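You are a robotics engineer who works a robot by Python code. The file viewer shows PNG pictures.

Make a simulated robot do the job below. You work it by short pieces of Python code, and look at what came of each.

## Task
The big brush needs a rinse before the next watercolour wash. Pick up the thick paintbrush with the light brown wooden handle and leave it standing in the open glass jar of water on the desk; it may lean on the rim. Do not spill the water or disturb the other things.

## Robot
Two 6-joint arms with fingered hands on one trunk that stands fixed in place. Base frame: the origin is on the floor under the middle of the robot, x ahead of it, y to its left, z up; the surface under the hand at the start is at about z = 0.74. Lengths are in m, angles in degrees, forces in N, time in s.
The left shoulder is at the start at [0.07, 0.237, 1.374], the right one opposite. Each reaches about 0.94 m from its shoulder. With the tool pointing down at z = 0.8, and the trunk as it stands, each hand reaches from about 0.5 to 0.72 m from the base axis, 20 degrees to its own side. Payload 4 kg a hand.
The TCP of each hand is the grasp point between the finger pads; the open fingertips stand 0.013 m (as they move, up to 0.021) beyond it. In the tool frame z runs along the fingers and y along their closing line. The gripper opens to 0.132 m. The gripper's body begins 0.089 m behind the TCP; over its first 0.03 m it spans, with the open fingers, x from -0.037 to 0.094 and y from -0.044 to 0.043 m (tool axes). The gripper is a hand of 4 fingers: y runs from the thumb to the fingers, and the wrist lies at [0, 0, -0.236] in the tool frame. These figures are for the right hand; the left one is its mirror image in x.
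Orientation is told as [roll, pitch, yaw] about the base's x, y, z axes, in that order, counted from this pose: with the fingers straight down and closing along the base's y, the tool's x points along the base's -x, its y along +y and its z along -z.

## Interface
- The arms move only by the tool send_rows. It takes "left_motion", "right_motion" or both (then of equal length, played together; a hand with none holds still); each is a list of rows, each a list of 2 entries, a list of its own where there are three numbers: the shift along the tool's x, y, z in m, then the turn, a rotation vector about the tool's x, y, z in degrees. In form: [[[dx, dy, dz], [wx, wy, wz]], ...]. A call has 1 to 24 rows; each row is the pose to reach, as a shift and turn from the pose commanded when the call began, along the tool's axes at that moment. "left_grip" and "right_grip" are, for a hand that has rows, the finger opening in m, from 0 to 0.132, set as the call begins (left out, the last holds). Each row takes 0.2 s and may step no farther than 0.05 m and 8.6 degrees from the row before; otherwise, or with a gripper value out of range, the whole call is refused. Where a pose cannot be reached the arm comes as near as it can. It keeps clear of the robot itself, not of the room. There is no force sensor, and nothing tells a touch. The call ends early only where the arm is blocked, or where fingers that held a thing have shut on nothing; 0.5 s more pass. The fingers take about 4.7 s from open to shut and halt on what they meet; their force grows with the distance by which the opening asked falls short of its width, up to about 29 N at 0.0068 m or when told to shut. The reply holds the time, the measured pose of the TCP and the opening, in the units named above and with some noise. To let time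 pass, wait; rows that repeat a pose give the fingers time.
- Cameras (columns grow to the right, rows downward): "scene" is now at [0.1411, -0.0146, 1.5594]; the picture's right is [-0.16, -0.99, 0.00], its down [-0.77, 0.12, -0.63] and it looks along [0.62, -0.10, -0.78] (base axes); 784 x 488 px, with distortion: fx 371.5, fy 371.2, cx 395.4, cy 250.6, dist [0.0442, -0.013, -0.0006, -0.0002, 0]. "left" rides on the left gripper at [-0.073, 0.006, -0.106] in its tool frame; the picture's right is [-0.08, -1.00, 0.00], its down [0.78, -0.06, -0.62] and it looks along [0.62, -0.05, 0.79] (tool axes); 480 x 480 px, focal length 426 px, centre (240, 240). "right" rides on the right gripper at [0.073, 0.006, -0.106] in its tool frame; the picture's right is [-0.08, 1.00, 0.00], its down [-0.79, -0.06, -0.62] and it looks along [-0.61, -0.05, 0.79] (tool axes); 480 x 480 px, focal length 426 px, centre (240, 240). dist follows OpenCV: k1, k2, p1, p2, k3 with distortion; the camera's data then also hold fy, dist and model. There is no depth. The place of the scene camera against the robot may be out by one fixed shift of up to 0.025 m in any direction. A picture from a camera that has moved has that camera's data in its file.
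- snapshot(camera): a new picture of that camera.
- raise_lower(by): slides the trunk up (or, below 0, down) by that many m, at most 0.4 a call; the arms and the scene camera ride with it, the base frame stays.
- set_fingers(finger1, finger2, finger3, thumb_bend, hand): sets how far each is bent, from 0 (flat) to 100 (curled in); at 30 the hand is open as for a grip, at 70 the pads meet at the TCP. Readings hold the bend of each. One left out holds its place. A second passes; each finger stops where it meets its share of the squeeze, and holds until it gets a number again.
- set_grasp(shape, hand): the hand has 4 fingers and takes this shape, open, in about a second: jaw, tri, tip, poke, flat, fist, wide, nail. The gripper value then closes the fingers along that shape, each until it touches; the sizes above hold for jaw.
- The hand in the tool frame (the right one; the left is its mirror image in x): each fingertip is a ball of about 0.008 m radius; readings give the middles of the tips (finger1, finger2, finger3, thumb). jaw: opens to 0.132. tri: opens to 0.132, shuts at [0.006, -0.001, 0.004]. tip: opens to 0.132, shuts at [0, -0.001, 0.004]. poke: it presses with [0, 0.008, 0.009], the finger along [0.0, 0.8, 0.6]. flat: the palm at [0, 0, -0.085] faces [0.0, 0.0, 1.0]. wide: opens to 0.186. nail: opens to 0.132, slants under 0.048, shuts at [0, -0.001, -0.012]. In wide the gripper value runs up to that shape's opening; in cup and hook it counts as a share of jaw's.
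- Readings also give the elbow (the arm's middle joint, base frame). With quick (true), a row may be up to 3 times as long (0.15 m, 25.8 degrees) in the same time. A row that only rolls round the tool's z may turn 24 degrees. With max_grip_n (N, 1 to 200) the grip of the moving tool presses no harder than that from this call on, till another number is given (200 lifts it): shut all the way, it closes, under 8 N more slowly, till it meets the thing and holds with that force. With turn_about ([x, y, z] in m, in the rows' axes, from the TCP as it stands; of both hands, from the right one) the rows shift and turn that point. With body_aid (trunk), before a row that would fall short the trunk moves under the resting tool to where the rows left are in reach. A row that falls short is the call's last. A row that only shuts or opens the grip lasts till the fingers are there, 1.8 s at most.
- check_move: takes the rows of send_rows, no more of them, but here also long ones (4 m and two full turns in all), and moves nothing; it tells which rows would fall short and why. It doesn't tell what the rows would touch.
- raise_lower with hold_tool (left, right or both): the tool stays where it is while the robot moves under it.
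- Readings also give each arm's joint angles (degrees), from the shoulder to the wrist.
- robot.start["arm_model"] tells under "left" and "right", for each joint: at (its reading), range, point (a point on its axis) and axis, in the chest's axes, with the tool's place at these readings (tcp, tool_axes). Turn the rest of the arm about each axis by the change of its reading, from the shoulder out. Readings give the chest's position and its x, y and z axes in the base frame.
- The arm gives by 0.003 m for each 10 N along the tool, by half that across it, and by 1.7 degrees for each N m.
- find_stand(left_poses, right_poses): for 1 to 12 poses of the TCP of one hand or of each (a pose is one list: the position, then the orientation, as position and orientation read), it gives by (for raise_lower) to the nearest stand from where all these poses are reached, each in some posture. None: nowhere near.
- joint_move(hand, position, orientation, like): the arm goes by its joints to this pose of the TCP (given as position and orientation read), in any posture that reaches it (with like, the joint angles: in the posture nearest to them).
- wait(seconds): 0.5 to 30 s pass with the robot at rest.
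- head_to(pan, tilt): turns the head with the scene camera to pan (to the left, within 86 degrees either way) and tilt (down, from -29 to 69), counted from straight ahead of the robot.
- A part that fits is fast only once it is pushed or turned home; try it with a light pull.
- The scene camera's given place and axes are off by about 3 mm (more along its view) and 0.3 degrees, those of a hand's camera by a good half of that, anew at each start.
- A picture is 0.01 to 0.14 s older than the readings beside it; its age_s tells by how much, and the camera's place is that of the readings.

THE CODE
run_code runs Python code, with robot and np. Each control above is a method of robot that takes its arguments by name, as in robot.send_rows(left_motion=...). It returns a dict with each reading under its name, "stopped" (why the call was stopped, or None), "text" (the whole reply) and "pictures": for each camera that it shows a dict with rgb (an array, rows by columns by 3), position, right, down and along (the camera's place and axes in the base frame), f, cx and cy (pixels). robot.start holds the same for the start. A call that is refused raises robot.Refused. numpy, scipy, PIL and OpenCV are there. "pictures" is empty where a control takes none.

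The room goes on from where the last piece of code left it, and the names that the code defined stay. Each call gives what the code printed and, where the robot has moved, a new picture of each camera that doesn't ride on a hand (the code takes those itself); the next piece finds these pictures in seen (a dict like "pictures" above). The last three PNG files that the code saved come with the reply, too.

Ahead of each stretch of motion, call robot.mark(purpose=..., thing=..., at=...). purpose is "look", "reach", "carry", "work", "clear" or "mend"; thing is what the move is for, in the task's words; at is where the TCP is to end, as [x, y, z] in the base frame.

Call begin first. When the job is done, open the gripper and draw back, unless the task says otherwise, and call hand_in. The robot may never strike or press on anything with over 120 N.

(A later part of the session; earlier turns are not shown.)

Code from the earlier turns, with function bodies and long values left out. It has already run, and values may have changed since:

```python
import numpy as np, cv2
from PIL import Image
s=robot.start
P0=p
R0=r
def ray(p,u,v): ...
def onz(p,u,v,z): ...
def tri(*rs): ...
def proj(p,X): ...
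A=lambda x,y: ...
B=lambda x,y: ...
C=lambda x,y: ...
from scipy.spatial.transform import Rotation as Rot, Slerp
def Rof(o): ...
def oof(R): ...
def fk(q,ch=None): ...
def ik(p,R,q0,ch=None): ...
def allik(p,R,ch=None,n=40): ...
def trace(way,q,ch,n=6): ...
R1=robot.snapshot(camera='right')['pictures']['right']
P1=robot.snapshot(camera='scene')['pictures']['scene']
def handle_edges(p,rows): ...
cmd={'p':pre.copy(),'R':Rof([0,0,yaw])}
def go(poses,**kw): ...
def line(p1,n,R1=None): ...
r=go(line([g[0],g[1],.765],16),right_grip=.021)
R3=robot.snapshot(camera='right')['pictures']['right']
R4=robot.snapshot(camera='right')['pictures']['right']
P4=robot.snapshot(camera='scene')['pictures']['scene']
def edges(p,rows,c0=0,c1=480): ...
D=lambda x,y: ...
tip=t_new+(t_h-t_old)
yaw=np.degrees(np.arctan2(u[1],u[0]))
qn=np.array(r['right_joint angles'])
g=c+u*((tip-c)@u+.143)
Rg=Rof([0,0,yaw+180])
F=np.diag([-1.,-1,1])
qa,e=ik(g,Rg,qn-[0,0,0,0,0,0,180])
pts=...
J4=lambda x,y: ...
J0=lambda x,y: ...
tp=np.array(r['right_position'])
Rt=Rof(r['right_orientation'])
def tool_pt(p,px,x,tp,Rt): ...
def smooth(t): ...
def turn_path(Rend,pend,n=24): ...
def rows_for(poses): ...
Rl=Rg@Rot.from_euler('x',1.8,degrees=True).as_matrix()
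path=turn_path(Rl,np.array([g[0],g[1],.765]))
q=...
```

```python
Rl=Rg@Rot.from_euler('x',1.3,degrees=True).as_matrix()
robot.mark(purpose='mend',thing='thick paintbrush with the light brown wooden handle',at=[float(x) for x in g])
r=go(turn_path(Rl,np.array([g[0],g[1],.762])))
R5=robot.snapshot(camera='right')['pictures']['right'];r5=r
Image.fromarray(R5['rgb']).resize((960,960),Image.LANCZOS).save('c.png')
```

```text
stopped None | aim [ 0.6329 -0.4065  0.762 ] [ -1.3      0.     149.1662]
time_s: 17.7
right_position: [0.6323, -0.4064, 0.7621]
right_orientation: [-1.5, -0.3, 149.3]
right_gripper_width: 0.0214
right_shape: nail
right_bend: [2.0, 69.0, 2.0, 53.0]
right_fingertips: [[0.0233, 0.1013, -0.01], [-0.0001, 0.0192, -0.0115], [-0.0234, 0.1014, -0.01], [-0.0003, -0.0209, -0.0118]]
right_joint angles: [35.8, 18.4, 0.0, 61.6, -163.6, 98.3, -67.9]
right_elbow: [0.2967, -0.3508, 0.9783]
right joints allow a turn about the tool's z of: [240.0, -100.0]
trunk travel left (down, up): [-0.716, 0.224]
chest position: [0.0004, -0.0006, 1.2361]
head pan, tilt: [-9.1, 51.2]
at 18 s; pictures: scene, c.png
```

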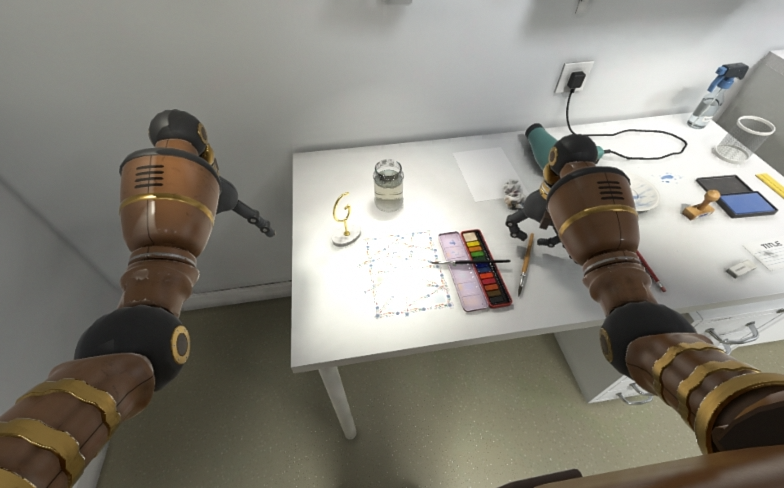

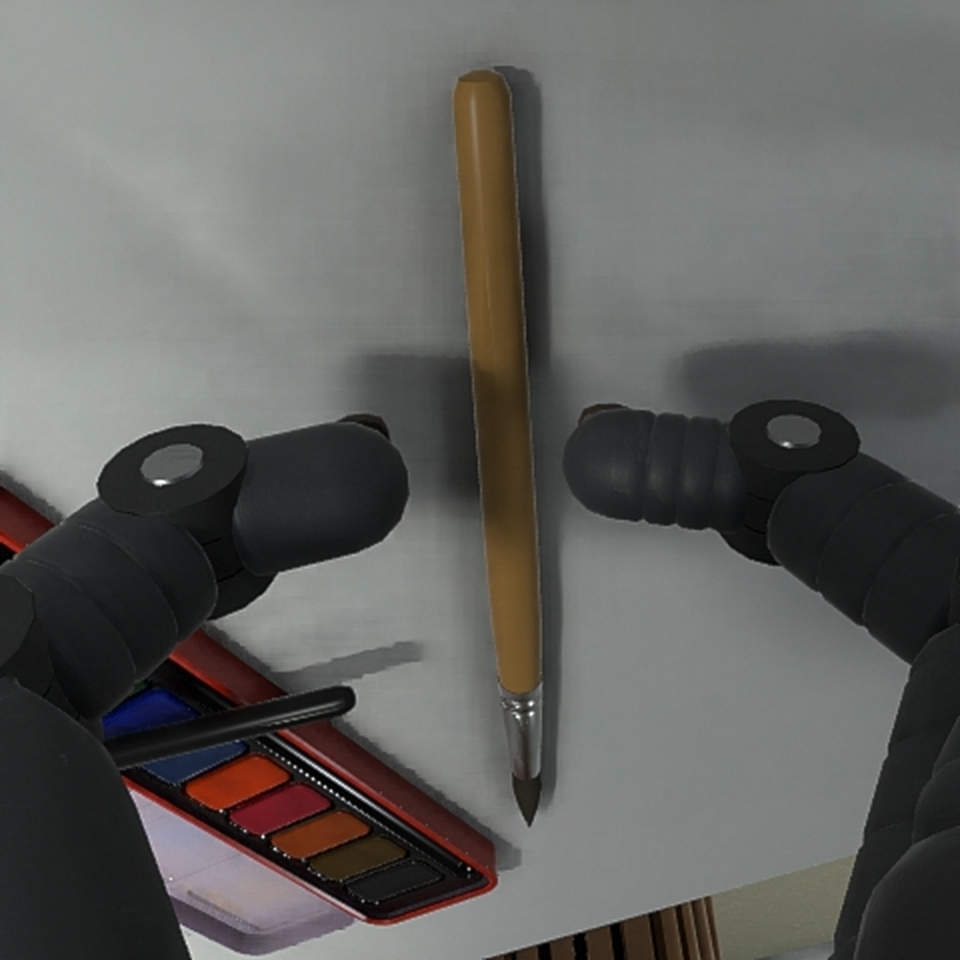

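```python
e4=edges(R4,range(5,195,5),350,480)
Dd=np.array([ray(R4,(a+b)/2,v)[1] for v,a,b in e4]);n4=np.linalg.svd(Dd)[2][2]
tp=np.array(r['right_position']);Rt=Rof(r['right_orientation'])
for v,a,b in edges(R5,range(50,340,35),215,280):
    o,d=ray(R5,(a+b)/2,v);X=o+d*((R4['position']-o)@n4)/(d@n4)
    print(v,X,Rt.T@(X-tp),'w',round((b-a)/R5['f']*((X-o)@R5['along']),4))
print('tip',tri(ray(R5,*C(530,827)),ray(P4,*D(627,746))),onz(R5,*C(530,827),.741),onz(R5,*C(530,827),.745),tip)
print('butt',onz(R5,*C(481,76),.741))
print('black butt',tri(ray(R5,*C(355,698)),ray(R1,*C(681,265)),ray(R0,*C(637,167))))
print('its shadow',tri(ray(R5,*C(421,650)),ray(R1,*C(664,224)),ray(R0,*C(624,136))))
```

```text
50 [ 0.6678 -0.4289  0.7445] [0.0421 0.0017 0.0173] w 0.0076
85 [ 0.6597 -0.4243  0.7449] [0.0328 0.0018 0.017 ] w 0.008
120 [ 0.6507 -0.4187  0.7445] [0.0222 0.0016 0.0175] w 0.0084
155 [ 0.6406 -0.4125  0.744 ] [0.0104 0.0014 0.018 ] w 0.0083
190 [ 0.6296 -0.406   0.7444] [-0.0025  0.0016  0.0177] w 0.0088
225 [ 0.6172 -0.3989  0.7449] [-0.0168  0.0017  0.0172] w 0.0093
260 [ 0.6026 -0.3899  0.7443] [-0.0338  0.0015  0.0179] w 0.0099
295 [ 0.5854 -0.3791  0.7431] [-0.0541  0.001   0.0193] w 0.0104
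330 [ 0.5656 -0.3669  0.7423] [-0.0774  0.0006  0.0202] w 0.0094
tip (array([ 0.5135, -0.3373,  0.7482]), [np.float64(0.0009347068448024509), np.float64(0.0009347068448024569)]) [ 0.5033 -0.3297  0.741 ] [ 0.5093 -0.3335  0.745 ] [ 0.5098 -0.3338  0.741 ]
butt [ 0.6697 -0.4303  0.741 ]
black butt (array([ 0.5902, -0.3434,  0.7579]), [np.float64(0.000399876295105157), np.float64(0.0004231480041097184), np.float64(8.01960267628582e-05)])
its shadow (array([ 0.5776, -0.3488,  0.7389]), [np.float64(0.00021775491261234476), np.float64(0.00017742247566582088), np.float64(8.165905219223927e-05)])
at 18 s; pictures: none, as the robot has not moved
```

```python
gp=np.array([.6323,-.4072,.7365])
robot.mark(purpose='reach',thing='thick paintbrush with the light brown wooden handle',at=[float(x) for x in gp])
p0=cmd['p'].copy()
r=go([(p0+(gp-p0)*t,cmd['R']) for t in (.25,.52,.75,.9,1)])
R6=robot.snapshot(camera='right')['pictures']['right']
Image.fromarray(R6['rgb']).resize((960,960),Image.LANCZOS).save('c.png')
```

```text
stopped None | aim [ 0.6323 -0.4072  0.7365] [ -1.3      0.     149.1662]
time_s: 19.2
right_position: [0.633, -0.4082, 0.738]
right_orientation: [-1.0, -0.2, 149.1]
right_gripper_width: 0.0215
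right_shape: nail
right_bend: [1.0, 69.0, 1.0, 53.0]
right_fingertips: [[0.0235, 0.1018, -0.0107], [-0.0001, 0.0192, -0.0115], [-0.0232, 0.101, -0.0104], [-0.0003, -0.0209, -0.0118]]
right_joint angles: [35.8, 17.8, 0.0, 57.6, -164.5, 94.4, -68.6]
right_elbow: [0.2936, -0.3463, 0.9772]
right joints allow a turn about the tool's z of: [240.0, -100.0]
trunk travel left (down, up): [-0.716, 0.224]
chest position: [0.0007, 0.0, 1.2351]
head pan, tilt: [-9.1, 51.2]
at 19 s; pictures: scene, c.png
```

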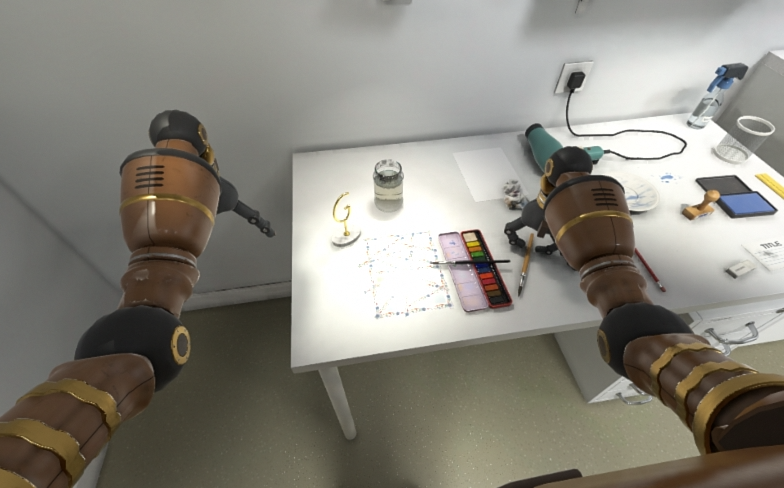

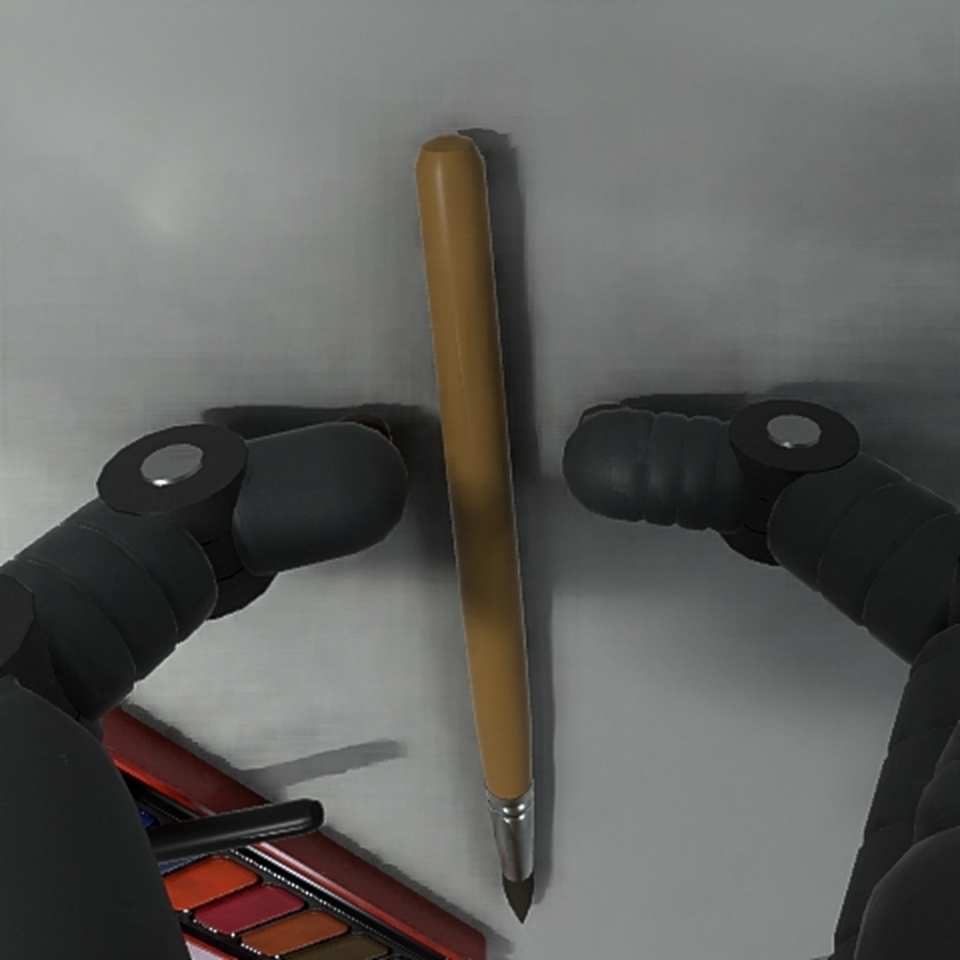

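```python
gp2=gp+[0,0,-.0008]
r=go([(gp2,cmd['R']),(gp2,cmd['R'])],right_grip=0.0,max_grip_n=5)
R7=robot.snapshot(camera='right')['pictures']['right']
Image.fromarray(R7['rgb']).resize((960,960),Image.LANCZOS).save('c.png')
```

```text
stopped None | aim [ 0.6323 -0.4072  0.7357] [ -1.3      0.     149.1662]
time_s: 20.8
right_position: [0.6323, -0.4091, 0.7375]
right_orientation: [-0.6, -0.2, 149.1]
right_gripper_width: 0.0043
right_shape: nail
right_bend: [4.0, 75.0, 4.0, 90.0]
right_fingertips: [[0.0231, 0.1, -0.0092], [0.0001, 0.0082, -0.0118], [-0.0226, 0.0998, -0.0092], [0.0005, -0.0126, -0.0128]]
right_joint angles: [35.7, 17.9, 0.0, 57.7, -165.0, 94.5, -68.5]
right_elbow: [0.2938, -0.3491, 0.9751]
right joints allow a turn about the tool's z of: [240.0, -100.0]
trunk travel left (down, up): [-0.716, 0.224]
chest position: [0.0004, 0.0, 1.2354]
head pan, tilt: [-9.1, 51.2]
at 21 s; pictures: scene, c.png
```

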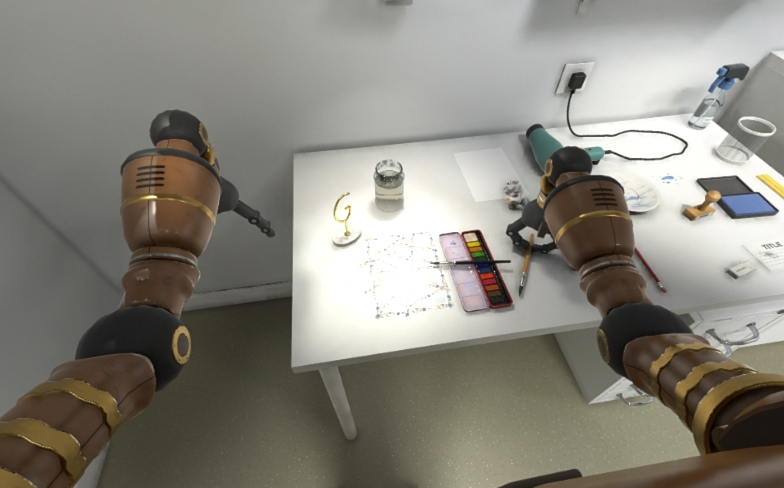

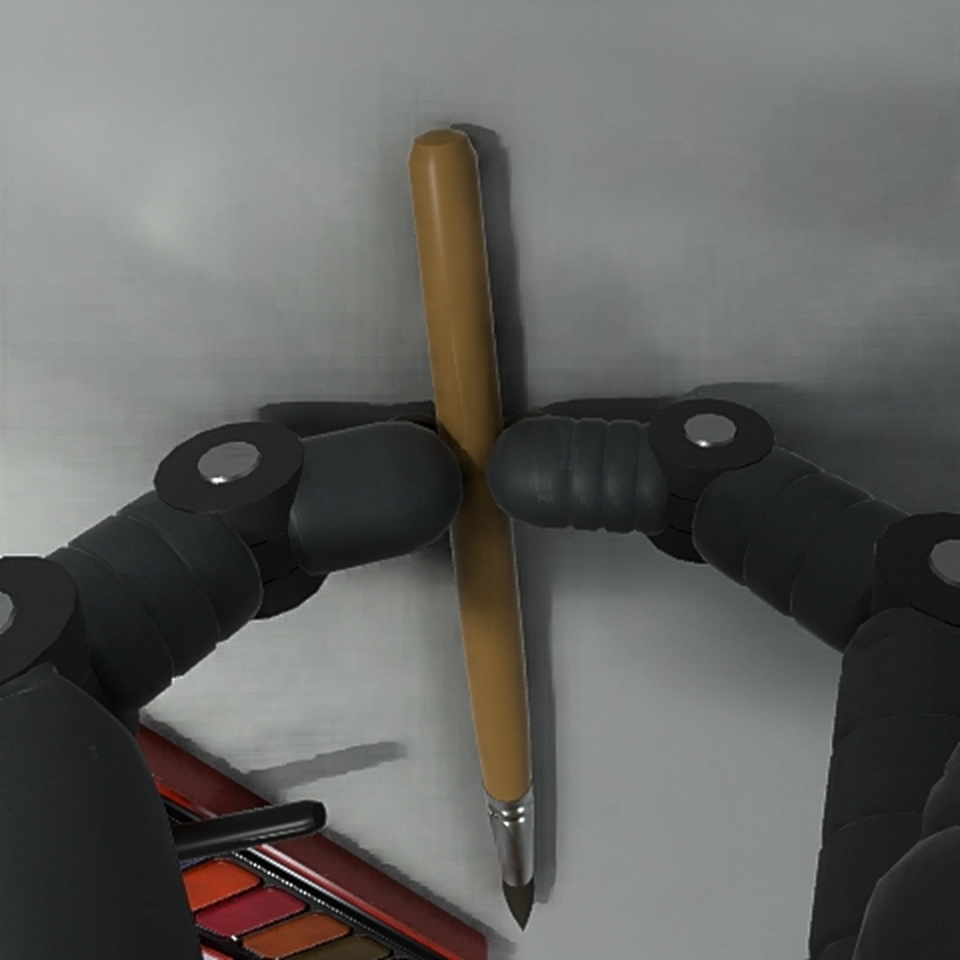

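```python
robot.mark(purpose='carry',thing='thick paintbrush with the light brown wooden handle',at=[0.87,-0.10,0.88])
r=go(line(cmd['p']+[0,0,.056],7))
R8=robot.snapshot(camera='right')['pictures']['right'];r8=r
P8=robot.snapshot(camera='scene')['pictures']['scene']
Image.fromarray(R8['rgb']).resize((960,960),Image.LANCZOS).save('c.png')
Image.fromarray(P8['rgb']).crop((430,190,610,320)).resize((1260,910),Image.LANCZOS).save('a.png')
```

```text
stopped None | aim [ 0.6323 -0.4072  0.7917] [ -1.3      0.     149.1662]
time_s: 22.7
right_position: [0.6336, -0.4054, 0.7905]
right_orientation: [-1.4, -0.2, 149.3]
right_gripper_width: 0.0026
right_shape: nail
right_bend: [13.0, 74.0, 19.0, 89.0]
right_fingertips: [[0.0236, 0.0913, -0.0025], [0.0004, 0.0085, -0.0108], [-0.0234, 0.0852, -0.0002], [0.0004, -0.0117, -0.0127]]
right_joint angles: [36.2, 19.4, 0.0, 65.6, -162.7, 102.5, -66.9]
right_elbow: [0.296, -0.3544, 0.9831]
right joints allow a turn about the tool's z of: [240.0, -100.0]
trunk travel left (down, up): [-0.716, 0.224]
chest position: [0.0012, -0.0003, 1.2342]
head pan, tilt: [-9.1, 51.2]
at 23 s; pictures: scene, c.png, a.png
```

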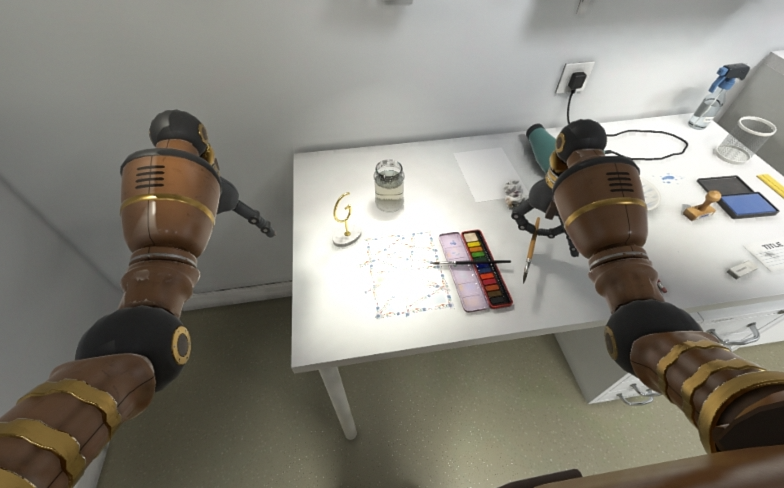

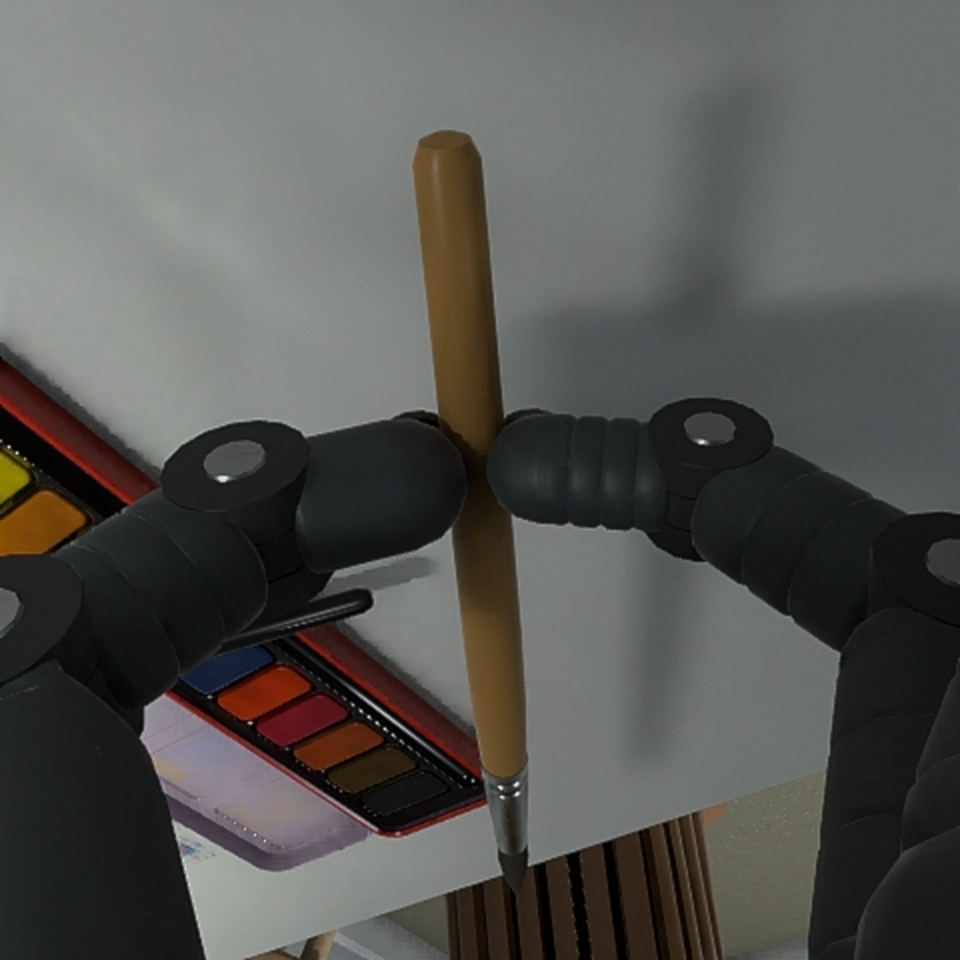

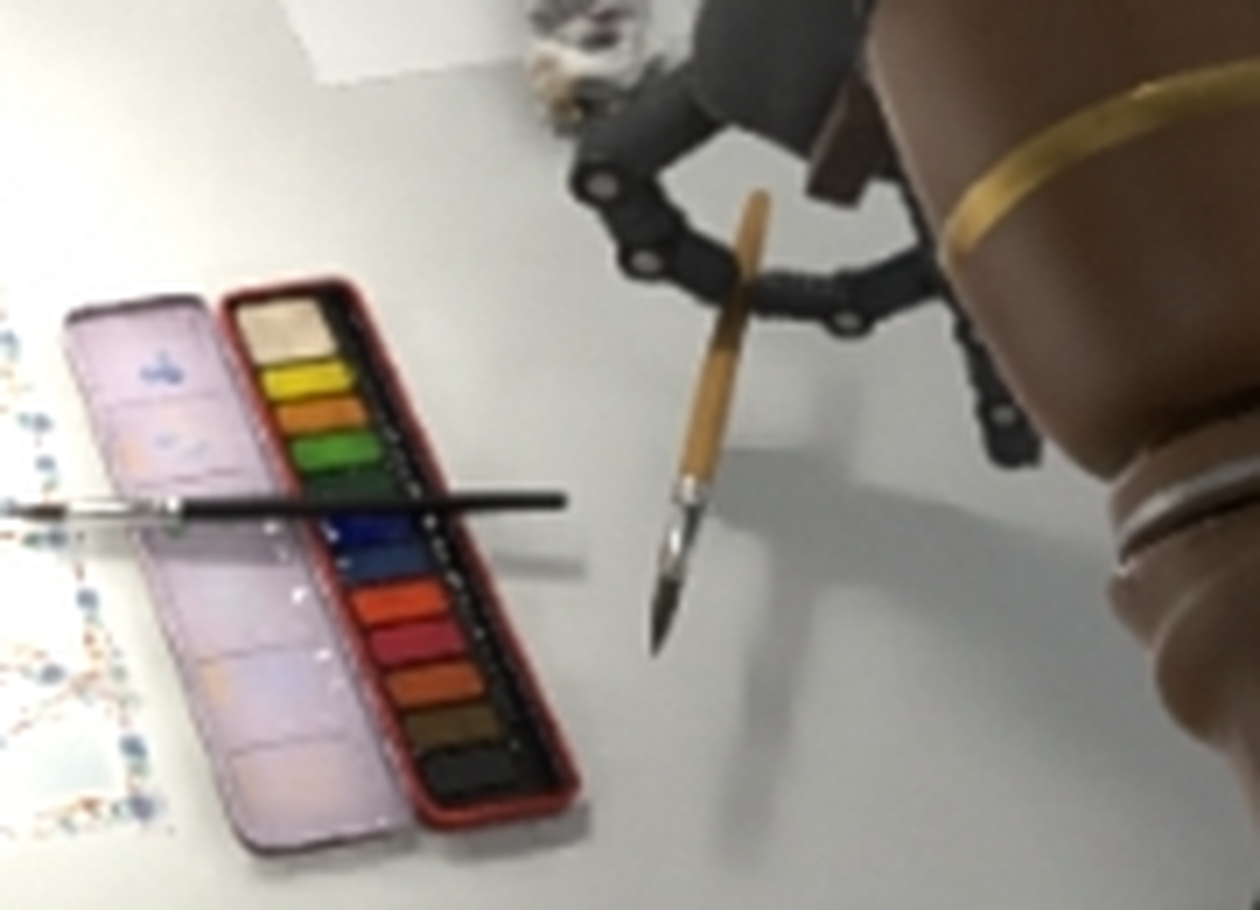

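```python
def tip_in_tool(p,px,r,L=.143,pin=np.array([0,-.001,-.006])):
    tp=np.array(r['right_position']);Rt=Rof(r['right_orientation'])
    o,d=ray(p,*px);o=Rt.T@(o-tp);d=Rt.T@d
    w=o-pin;b=w@d;t=-b+np.sqrt(b*b-w@w+L*L)
    return o+d*t
print(tip_in_tool(R8,C(517,897),r8))
tt=tip_in_tool(R8,C(517,897),r8)
print(np.array(r8['right_position'])+Rof(r8['right_orientation'])@tt,tri(ray(R8,*C(517,897)),ray(P8,*D(654,657))))
jar=np.array([.838,-.108,.847])
fy,pt=27,-70
Rf=Rof([0,pt,fy])@F;hd=np.array([np.cos(np.radians(fy)),np.sin(np.radians(fy)),0])
over=jar+[0,0,.04]+hd*.005-Rf@tt
def carry(n=22):
    out=[];p0=cmd['p']
    for t in np.linspace(0,1,n+1)[1:]:
        sm=smooth(t);p=p0+(over-p0)*sm;p[2]=p0[2]+(over[2]-p0[2])*np.sin(np.pi/2*min(1,t*1.05))**1.3
        y=yaw+(fy-yaw)*smooth(min(1,t*1.25))
        out.append((p,Rof([1.3*(1-sm)+3*np.sin(np.pi*t),pt*sm,y])@F))
    return out
path=carry();q=np.array(r['right_joint angles']);pp,Rp=cmd['p'],cmd['R']
for p_,R_ in path:
    q,e=ik(p_,R_,q);print(p_.round(3),q.round(0),round(e,1),'tip',(p_+R_@tt).round(3),'step',round(np.linalg.norm(p_-pp),3),round(np.degrees(Rot.from_matrix(Rp.T@R_).magnitude()),1));pp,Rp=p_,R_
Re=Rof([0,-66,fy])@F;pe=np.array([jar[0],jar[1],.746])-hd*.02-Re@tt
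print(pe,ik(pe,Re,q))
print(robot.check_move(right_motion=rows_for(path+[(pe,Re)]))['text'])
```

```text
[-0.1429 -0.0021 -0.0017]
[ 0.5118 -0.3306  0.7927] (array([ 0.5155, -0.3334,  0.795 ]), [np.float64(0.00024463134244852227), np.float64(0.0002446313424485457)])
[ 0.634 -0.405  0.8  ] [  36.   19.    0.   67. -162.  103.  -67.] 0.0 tip [ 0.511 -0.331  0.8  ] step 0.008 0.8
[ 0.638 -0.4    0.811] [  36.   19.    0.   69. -163.  104.  -68.] 0.0 tip [ 0.514 -0.329  0.809] step 0.013 2.0
[ 0.645 -0.391  0.824] [  36.   18.    0.   71. -163.  104.  -70.] 0.0 tip [ 0.518 -0.326  0.817] step 0.017 3.1
[ 0.655 -0.379  0.839] [  36.   17.    0.   74. -164.  104.  -72.] 1.2 tip [ 0.525 -0.321  0.825] step 0.021 4.1
[ 0.666 -0.365  0.854] [  37.   16.    0.   76. -164.  103.  -75.] 4.1 tip [ 0.533 -0.316  0.833] step 0.024 4.9
[ 0.679 -0.348  0.869] [  37.   15.    0.   78. -164.  102.  -78.] 6.8 tip [ 0.545 -0.31   0.839] step 0.026 5.6
[ 0.694 -0.33   0.885] [  37.   14.    0.   80. -164.  100.  -82.] 8.8 tip [ 0.559 -0.303  0.846] step 0.028 6.1
[ 0.709 -0.31   0.901] [  38.   12.    0.   82. -164.   98.  -86.] 9.6 tip [ 0.576 -0.295  0.851] step 0.03 6.5
[ 0.726 -0.289  0.916] [  38.   10.    0.   82. -164.   95.  -90.] 9.1 tip [ 0.596 -0.285  0.856] step 0.031 6.7
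[ 0.743 -0.268  0.931] [  39.    8.    0.   82. -164.   92.  -94.] 7.0 tip [ 0.619 -0.274  0.86 ] step 0.031 6.8
[ 0.76  -0.246  0.945] [  40.    6.    0.   82. -164.   88.  -98.] 3.5 tip [ 0.643 -0.262  0.865] step 0.031 6.7
[ 0.778 -0.224  0.958] [  41.    5.    0.   81. -163.   84. -102.] 0.0 tip [ 0.669 -0.247  0.868] step 0.031 6.5
[ 0.795 -0.202  0.971] [  42.    3.    0.   79. -161.   79. -106.] 0.0 tip [ 0.696 -0.231  0.872] step 0.03 6.1
[ 0.811 -0.182  0.982] [  43.    2.    0.   76. -158.   74. -110.] 0.0 tip [ 0.722 -0.213  0.875] step 0.029 5.6
[ 0.827 -0.162  0.992] [  44.    1.    0.   74. -156.   70. -114.] 0.0 tip [ 0.747 -0.195  0.879] step 0.027 5.0
[ 0.842 -0.144  1.001] [  45.    0.    0.   71. -153.   65. -117.] 0.0 tip [ 0.77  -0.176  0.881] step 0.025 4.4
[ 0.855 -0.127  1.008] [  46.   -1.    0.   68. -152.   60. -119.] 0.0 tip [ 0.79  -0.157  0.884] step 0.022 3.7
[ 0.866 -0.113  1.013] [  47.   -2.    0.   66. -151.   56. -121.] 0.0 tip [ 0.808 -0.14   0.886] step 0.019 3.1
[ 0.875 -0.101  1.018] [  48.   -3.    0.   63. -151.   52. -122.] 0.0 tip [ 0.822 -0.126  0.887] step 0.016 2.6
[ 0.882 -0.092  1.02 ] [  48.   -4.    0.   62. -150.   48. -123.] 0.0 tip [ 0.833 -0.115  0.888] step 0.012 2.0
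[ 0.887 -0.087  1.021] [  48.   -5.    0.   60. -150.   46. -123.] 0.0 tip [ 0.84  -0.108  0.887] step 0.007 1.3
[ 0.888 -0.085  1.021] [  48.   -5.    0.   60. -151.   45. -123.] 0.0 tip [ 0.842 -0.106  0.887] step 0.002 0.6
[ 0.8743 -0.0919  0.8759] (array([  44.0383,   -4.3703,    0.    ,   46.1447, -141.0482,   33.6273,
       -137.1958]), np.float64(5.861051444351078e-13))
right hand would fall short: row 5, 6, 7, 8, 9, 10 (row 5: joint 4 at its end (1 is at the shoulder); short by 0.013 m and 2.0 degrees; another posture of the arm reaches the last pose; with body_aid the robot looks for a place from which the rows are in reach)
right fingertips at the last pose, as now bent (base frame): [[0.922, -0.17, 0.898], [0.869, -0.104, 0.88], [0.905, -0.171, 0.854], [0.858, -0.087, 0.881]]
at 23 s; pictures: scene
```

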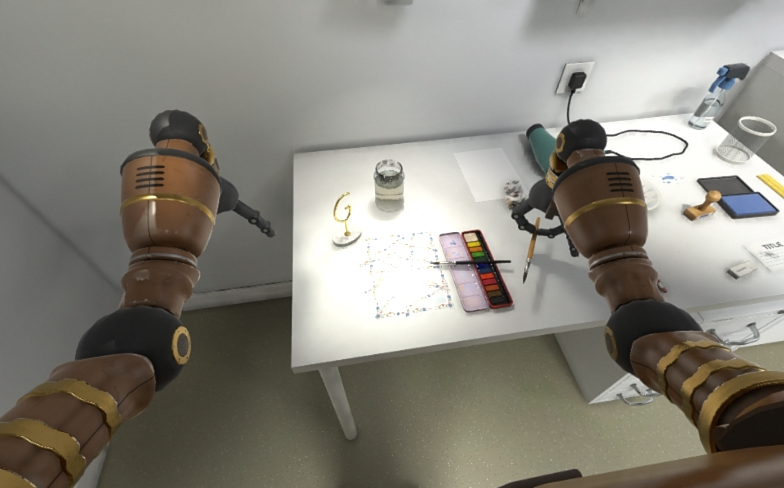

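```python
def carry(n=22):
    out=[];p0=cmd['p']
    for t in np.linspace(0,1,n+1)[1:]:
        sm=smooth(t);p=p0+(over-p0)*sm;p[2]=p0[2]+(over[2]-p0[2])*np.sin(np.pi/2*min(1,t*1.05))**1.3
        y=yaw+(fy-yaw)*smooth(min(1,t*1.25))
        out.append((p,Rof([1.3*(1-sm)+8*np.sin(np.pi*t),pt*sm,y])@F))
    return out
path=carry()
ck=robot.check_move(right_motion=rows_for(path+[(pe,Re)]))['text'];print(ck)
if ck.startswith('every row'):
    robot.mark(purpose='carry',thing='thick paintbrush, to the open glass jar of water',at=[float(x) for x in pe])
    r=go(path);r9=r
    R9=robot.snapshot(camera='right')['pictures']['right']
    P9=robot.snapshot(camera='scene')['pictures']['scene']
    Image.fromarray(R9['rgb']).resize((960,960),Image.LANCZOS).save('c.png')
    Image.fromarray(P9['rgb']).crop((300,50,480,230)).resize((1080,1080),Image.LANCZOS).save('a.png')
```

```text
every row is in reach
right fingertips at the last pose, as now bent (base frame): [[0.922, -0.17, 0.898], [0.869, -0.104, 0.88], [0.905, -0.171, 0.854], [0.858, -0.087, 0.881]]
stopped None | aim [ 0.8884 -0.0847  1.0207] [   0.   70. -153.]
time_s: 27.6
right_position: [0.8911, -0.0849, 1.0194]
right_orientation: [0.2, 70.2, -152.8]
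right_gripper_width: 0.0026
right_shape: nail
right_bend: [13.0, 74.0, 19.0, 89.0]
right_fingertips: [[0.0236, 0.0913, -0.0025], [0.0004, 0.0085, -0.0108], [-0.0234, 0.0852, -0.0002], [0.0004, -0.0117, -0.0127]]
right_joint angles: [48.3, -5.2, 0.0, 60.0, -150.5, 45.0, -123.5]
right_elbow: [0.3571, -0.2049, 1.0216]
right joints allow a turn about the tool's z of: [290.0, -50.0]
trunk travel left (down, up): [-0.716, 0.224]
chest position: [0.0009, -0.0003, 1.2342]
head pan, tilt: [-9.1, 51.2]
at 28 s; pictures: scene, c.png, a.png
```

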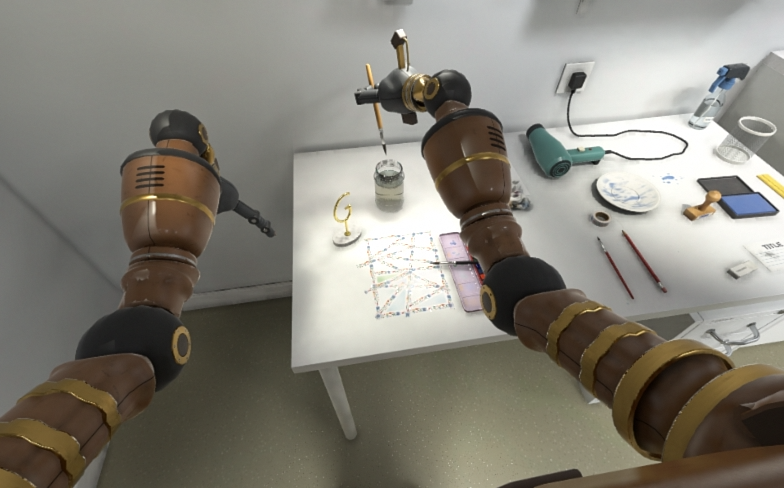

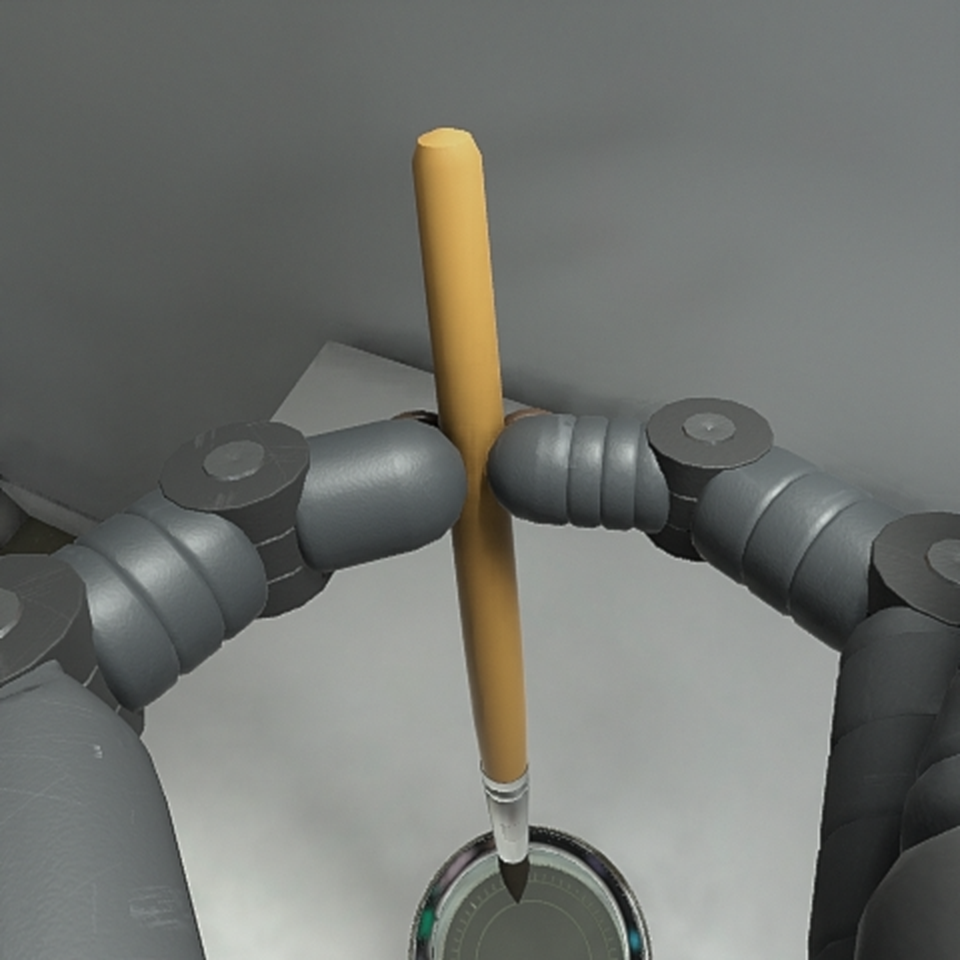

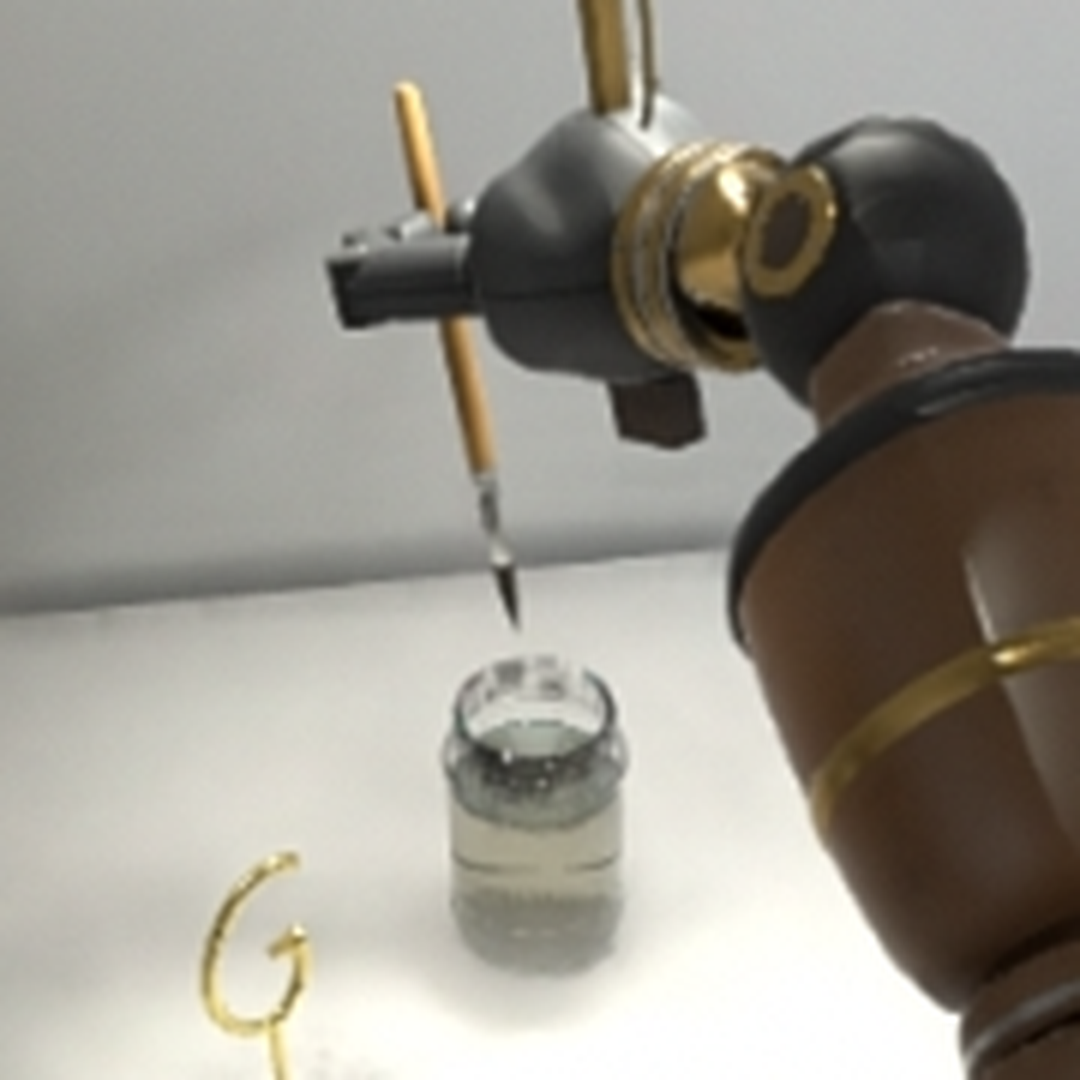

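```python
G=lambda x,y:(300+x/6-.5,50+y/6-.5)
def tool_ray(p,px,r):
    tp=np.array(r['right_position']);Rt=Rof(r['right_orientation']);o,d=ray(p,*px);return Rt.T@(o-tp),Rt.T@d
bx=tri(tool_ray(P0,(1322/2,198/2),s),tool_ray(P9,G(662,425),r9));print('box',bx,pe+Re@bx[0])
tt=tip_in_tool(R9,C(518,905),r9);tp=np.array(r9['right_position']);Rt=Rof(r9['right_orientation'])
T=tp+Rt@tt;print('tip',tt,T,tri(ray(R9,*C(518,905)),ray(P9,*G(517,632))))
dpx=np.array(G(517,632))-proj(P9,T)[0];print('scene px bias',dpx)
rim=[(409,955),(419,905),(447,862),(485,834),(540,827),(590,845),(630,887),(652,950)]
def circ(Pn):
    A_=np.c_[2*Pn[:,:2],np.ones(len(Pn))];x=np.linalg.lstsq(A_,(Pn[:,:2]**2).sum(1),rcond=None)[0]
    return x[:2],np.sqrt(x[2]+x[:2]@x[:2])
for z in (.82,.83,.84,.85):
    print(z,circ(np.array([onz(R9,*C(*p_),z) for p_ in rim])),onz(P9,*(np.array(G(534,708))-dpx),z))
Image.fromarray(R9['rgb']).crop((190,390,340,480)).resize((1200,720),Image.BICUBIC).save('c.png')
```

```text
box (array([-0.0466, -0.0037, -0.1344]), [np.float64(0.0060398925467791), np.float64(0.006039892546779131)]) [ 0.7463 -0.153   0.888 ]
tip [-0.143  -0.0022 -0.0062] [ 0.8419 -0.1077  0.8869] (array([ 0.8418, -0.1061,  0.8934]), [np.float64(0.0021794944445623315), np.float64(0.002179494444562315)])
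scene px bias [-1.7045 -2.3362]
0.82 (array([ 0.8354, -0.112 ]), np.float64(0.03789002846612767)) [ 0.8782 -0.119   0.82  ]
0.83 (array([ 0.835 , -0.1124]), np.float64(0.0366403573425706)) [ 0.866  -0.1173  0.83  ]
0.84 (array([ 0.8347, -0.1128]), np.float64(0.03539068621903825)) [ 0.8537 -0.1156  0.84  ]
0.85 (array([ 0.8343, -0.1132]), np.float64(0.03414101509546342)) [ 0.8414 -0.1138  0.85  ]
at 28 s; pictures: c.png
```

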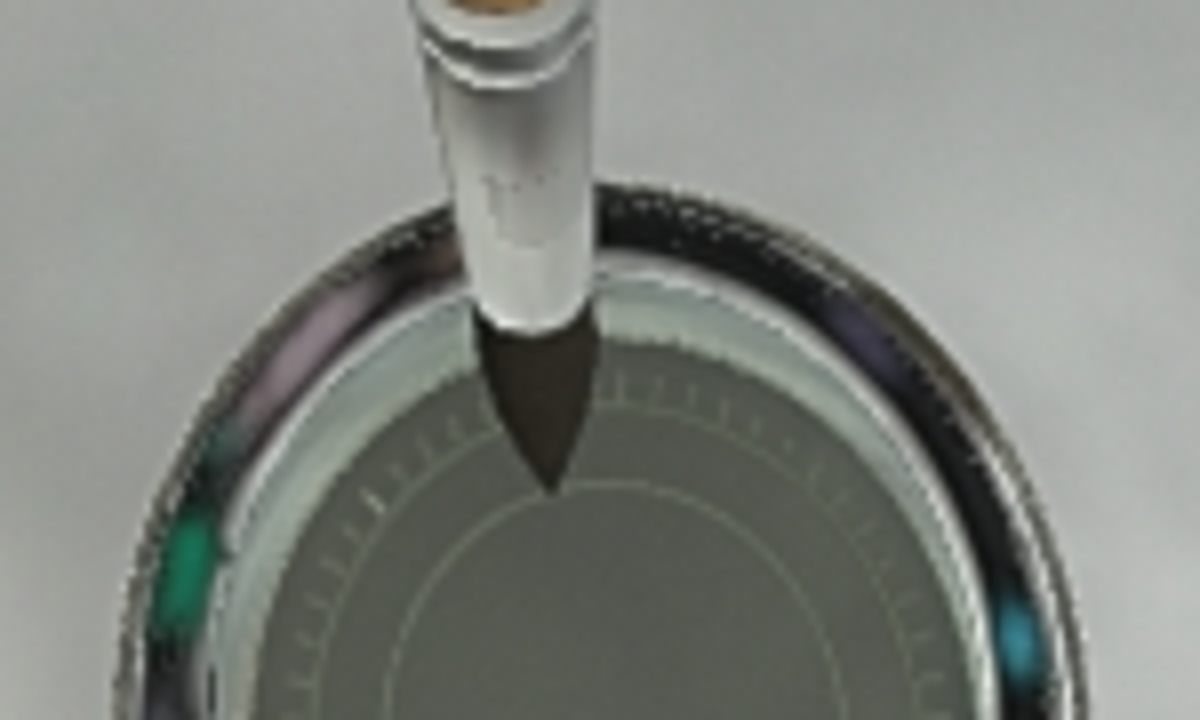

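```python
jar=np.array([.835,-.1126,.852])
Tend=np.array([jar[0],jar[1],.749])-hd*.019
pe=cmd['p']+(Tend-T);p0=cmd['p'].copy()
path=[(p0+(pe-p0)*smooth(t),cmd['R']) for t in np.linspace(0,1,14)[1:]]
ck=robot.check_move(right_motion=rows_for(path))['text'];print(ck)
if ck.startswith('every row'):
    robot.mark(purpose='carry',thing='thick paintbrush, into the open glass jar of water',at=[float(x) for x in pe])
    r=go(path);r10=r
    R10=robot.snapshot(camera='right')['pictures']['right']
    P10=robot.snapshot(camera='scene')['pictures']['scene']
    Image.fromarray(R10['rgb']).resize((960,960),Image.LANCZOS).save('c.png')
    Image.fromarray(P10['rgb']).crop((300,70,480,250)).resize((1080,1080),Image.LANCZOS).save('a.png')
    print(np.array(r['right_position'])+Rof(r['right_orientation'])@tt)
```

```text
every row is in reach
right fingertips at the last pose, as now bent (base frame): [[0.91, -0.177, 0.905], [0.859, -0.11, 0.886], [0.897, -0.177, 0.861], [0.848, -0.093, 0.887]]
stopped None | aim [ 0.8646 -0.0982  0.8828] [   0.   70. -153.]
time_s: 30.5
right_position: [0.8653, -0.0974, 0.883]
right_orientation: [0.3, 70.2, -152.7]
right_gripper_width: 0.0025
right_shape: nail
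right_bend: [13.0, 75.0, 20.0, 89.0]
right_fingertips: [[0.0236, 0.0913, -0.0025], [0.0004, 0.0085, -0.0108], [-0.0225, 0.0839, 0.0013], [0.0004, -0.0117, -0.0127]]
right_joint angles: [40.2, -3.7, 0.0, 51.8, -136.0, 32.7, -140.9]
right_elbow: [0.3284, -0.2135, 0.9833]
right joints allow a turn about the tool's z of: [310.0, -30.0]
trunk travel left (down, up): [-0.716, 0.224]
chest position: [0.0009, -0.0002, 1.2341]
head pan, tilt: [-9.1, 51.2]
[ 0.8161 -0.1203  0.7505]
at 31 s; pictures: scene, c.png, a.png
```

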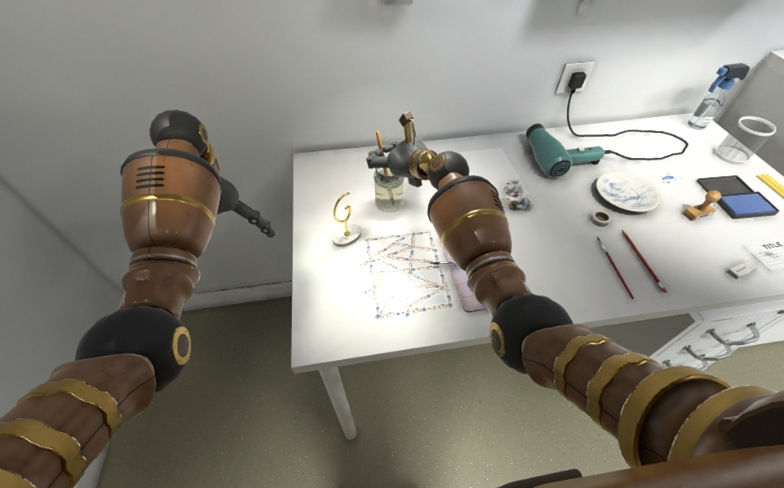

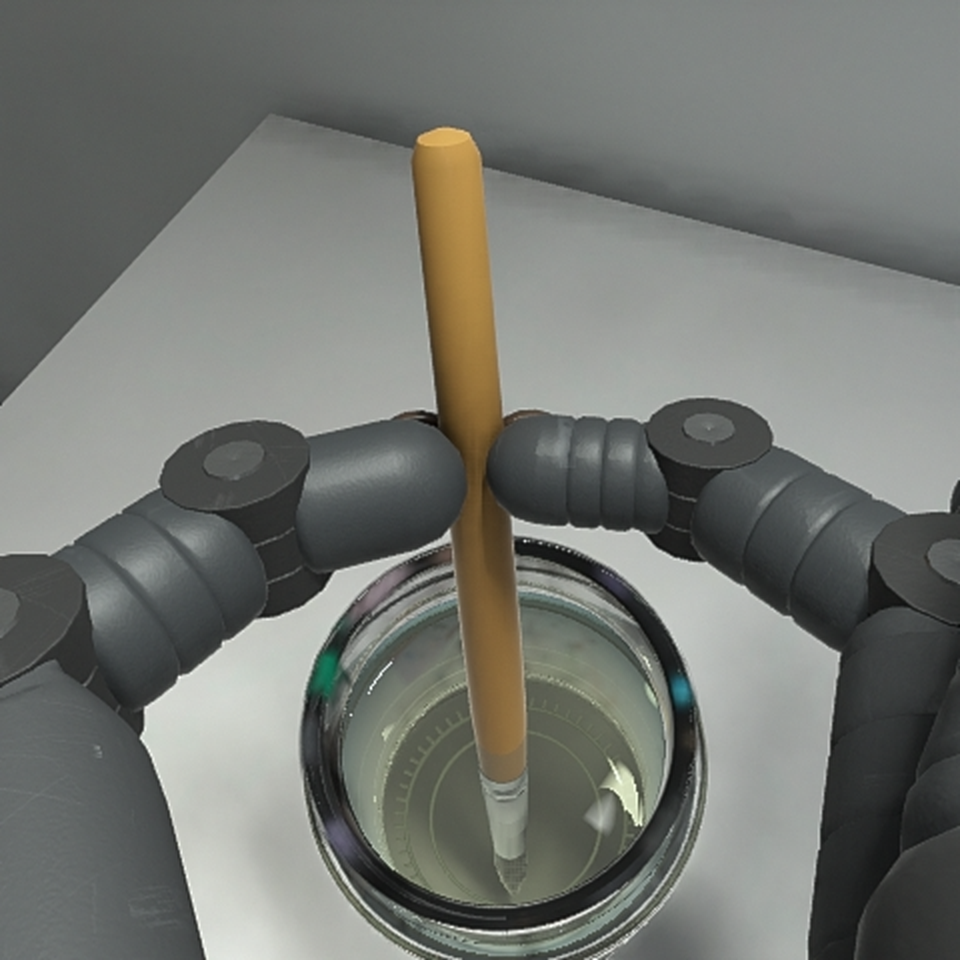

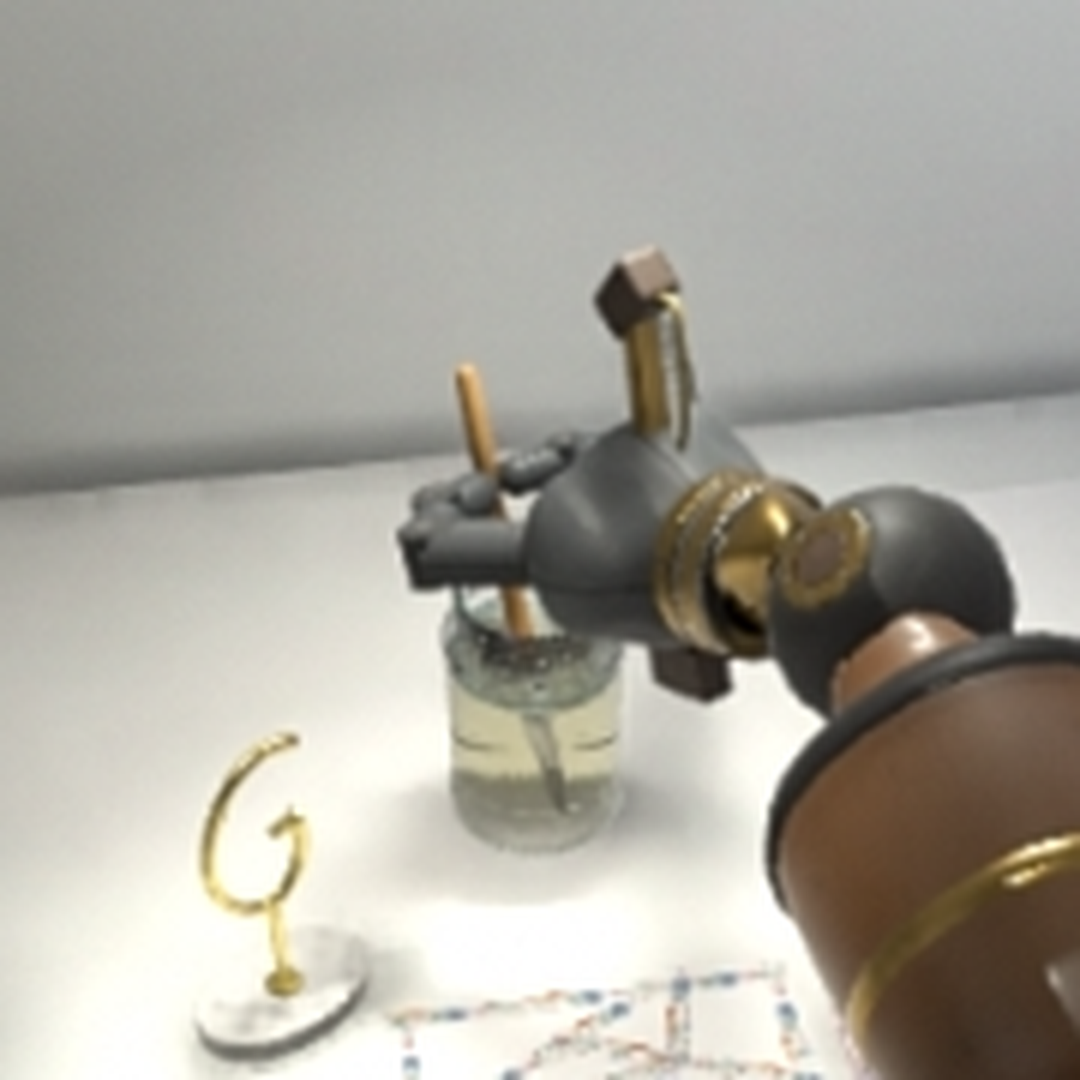

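```python
rim10=[(304,730),(318,650),(375,578),(440,543),(530,538),(620,575),(680,650),(699,730),(665,850),(590,912),(505,930),(400,905),(330,835)]
tp=np.array(r10['right_position']);Rt=Rof(r10['right_orientation']);T=tp+Rt@tt;Pn=tp+Rt@[0,-.001,-.006]
for z in (.835,.84,.845,.85,.855):
    cc,rr=circ(np.array([onz(R10,*C(*p_),z) for p_ in rim10]));X=T+(Pn-T)*(z-T[2])/(Pn[2]-T[2])
    print(z,cc,round(rr,4),'handle off',X[:2]-cc,'tip off',T[:2]-cc)
```

```text
0.835 [ 0.8402 -0.109 ] 0.0359 handle off [0.0033 0.002 ] tip off [-0.0241 -0.0114]
0.84 [ 0.839  -0.1099] 0.0348 handle off [0.0062 0.0037] tip off [-0.0229 -0.0105]
0.845 [ 0.8377 -0.1108] 0.0336 handle off [0.0091 0.0054] tip off [-0.0216 -0.0095]
0.85 [ 0.8364 -0.1117] 0.0324 handle off [0.012  0.0071] tip off [-0.0203 -0.0086]
0.855 [ 0.8352 -0.1126] 0.0312 handle off [0.0149 0.0088] tip off [-0.0191 -0.0077]
at 31 s; pictures: none, as the robot has not moved
```

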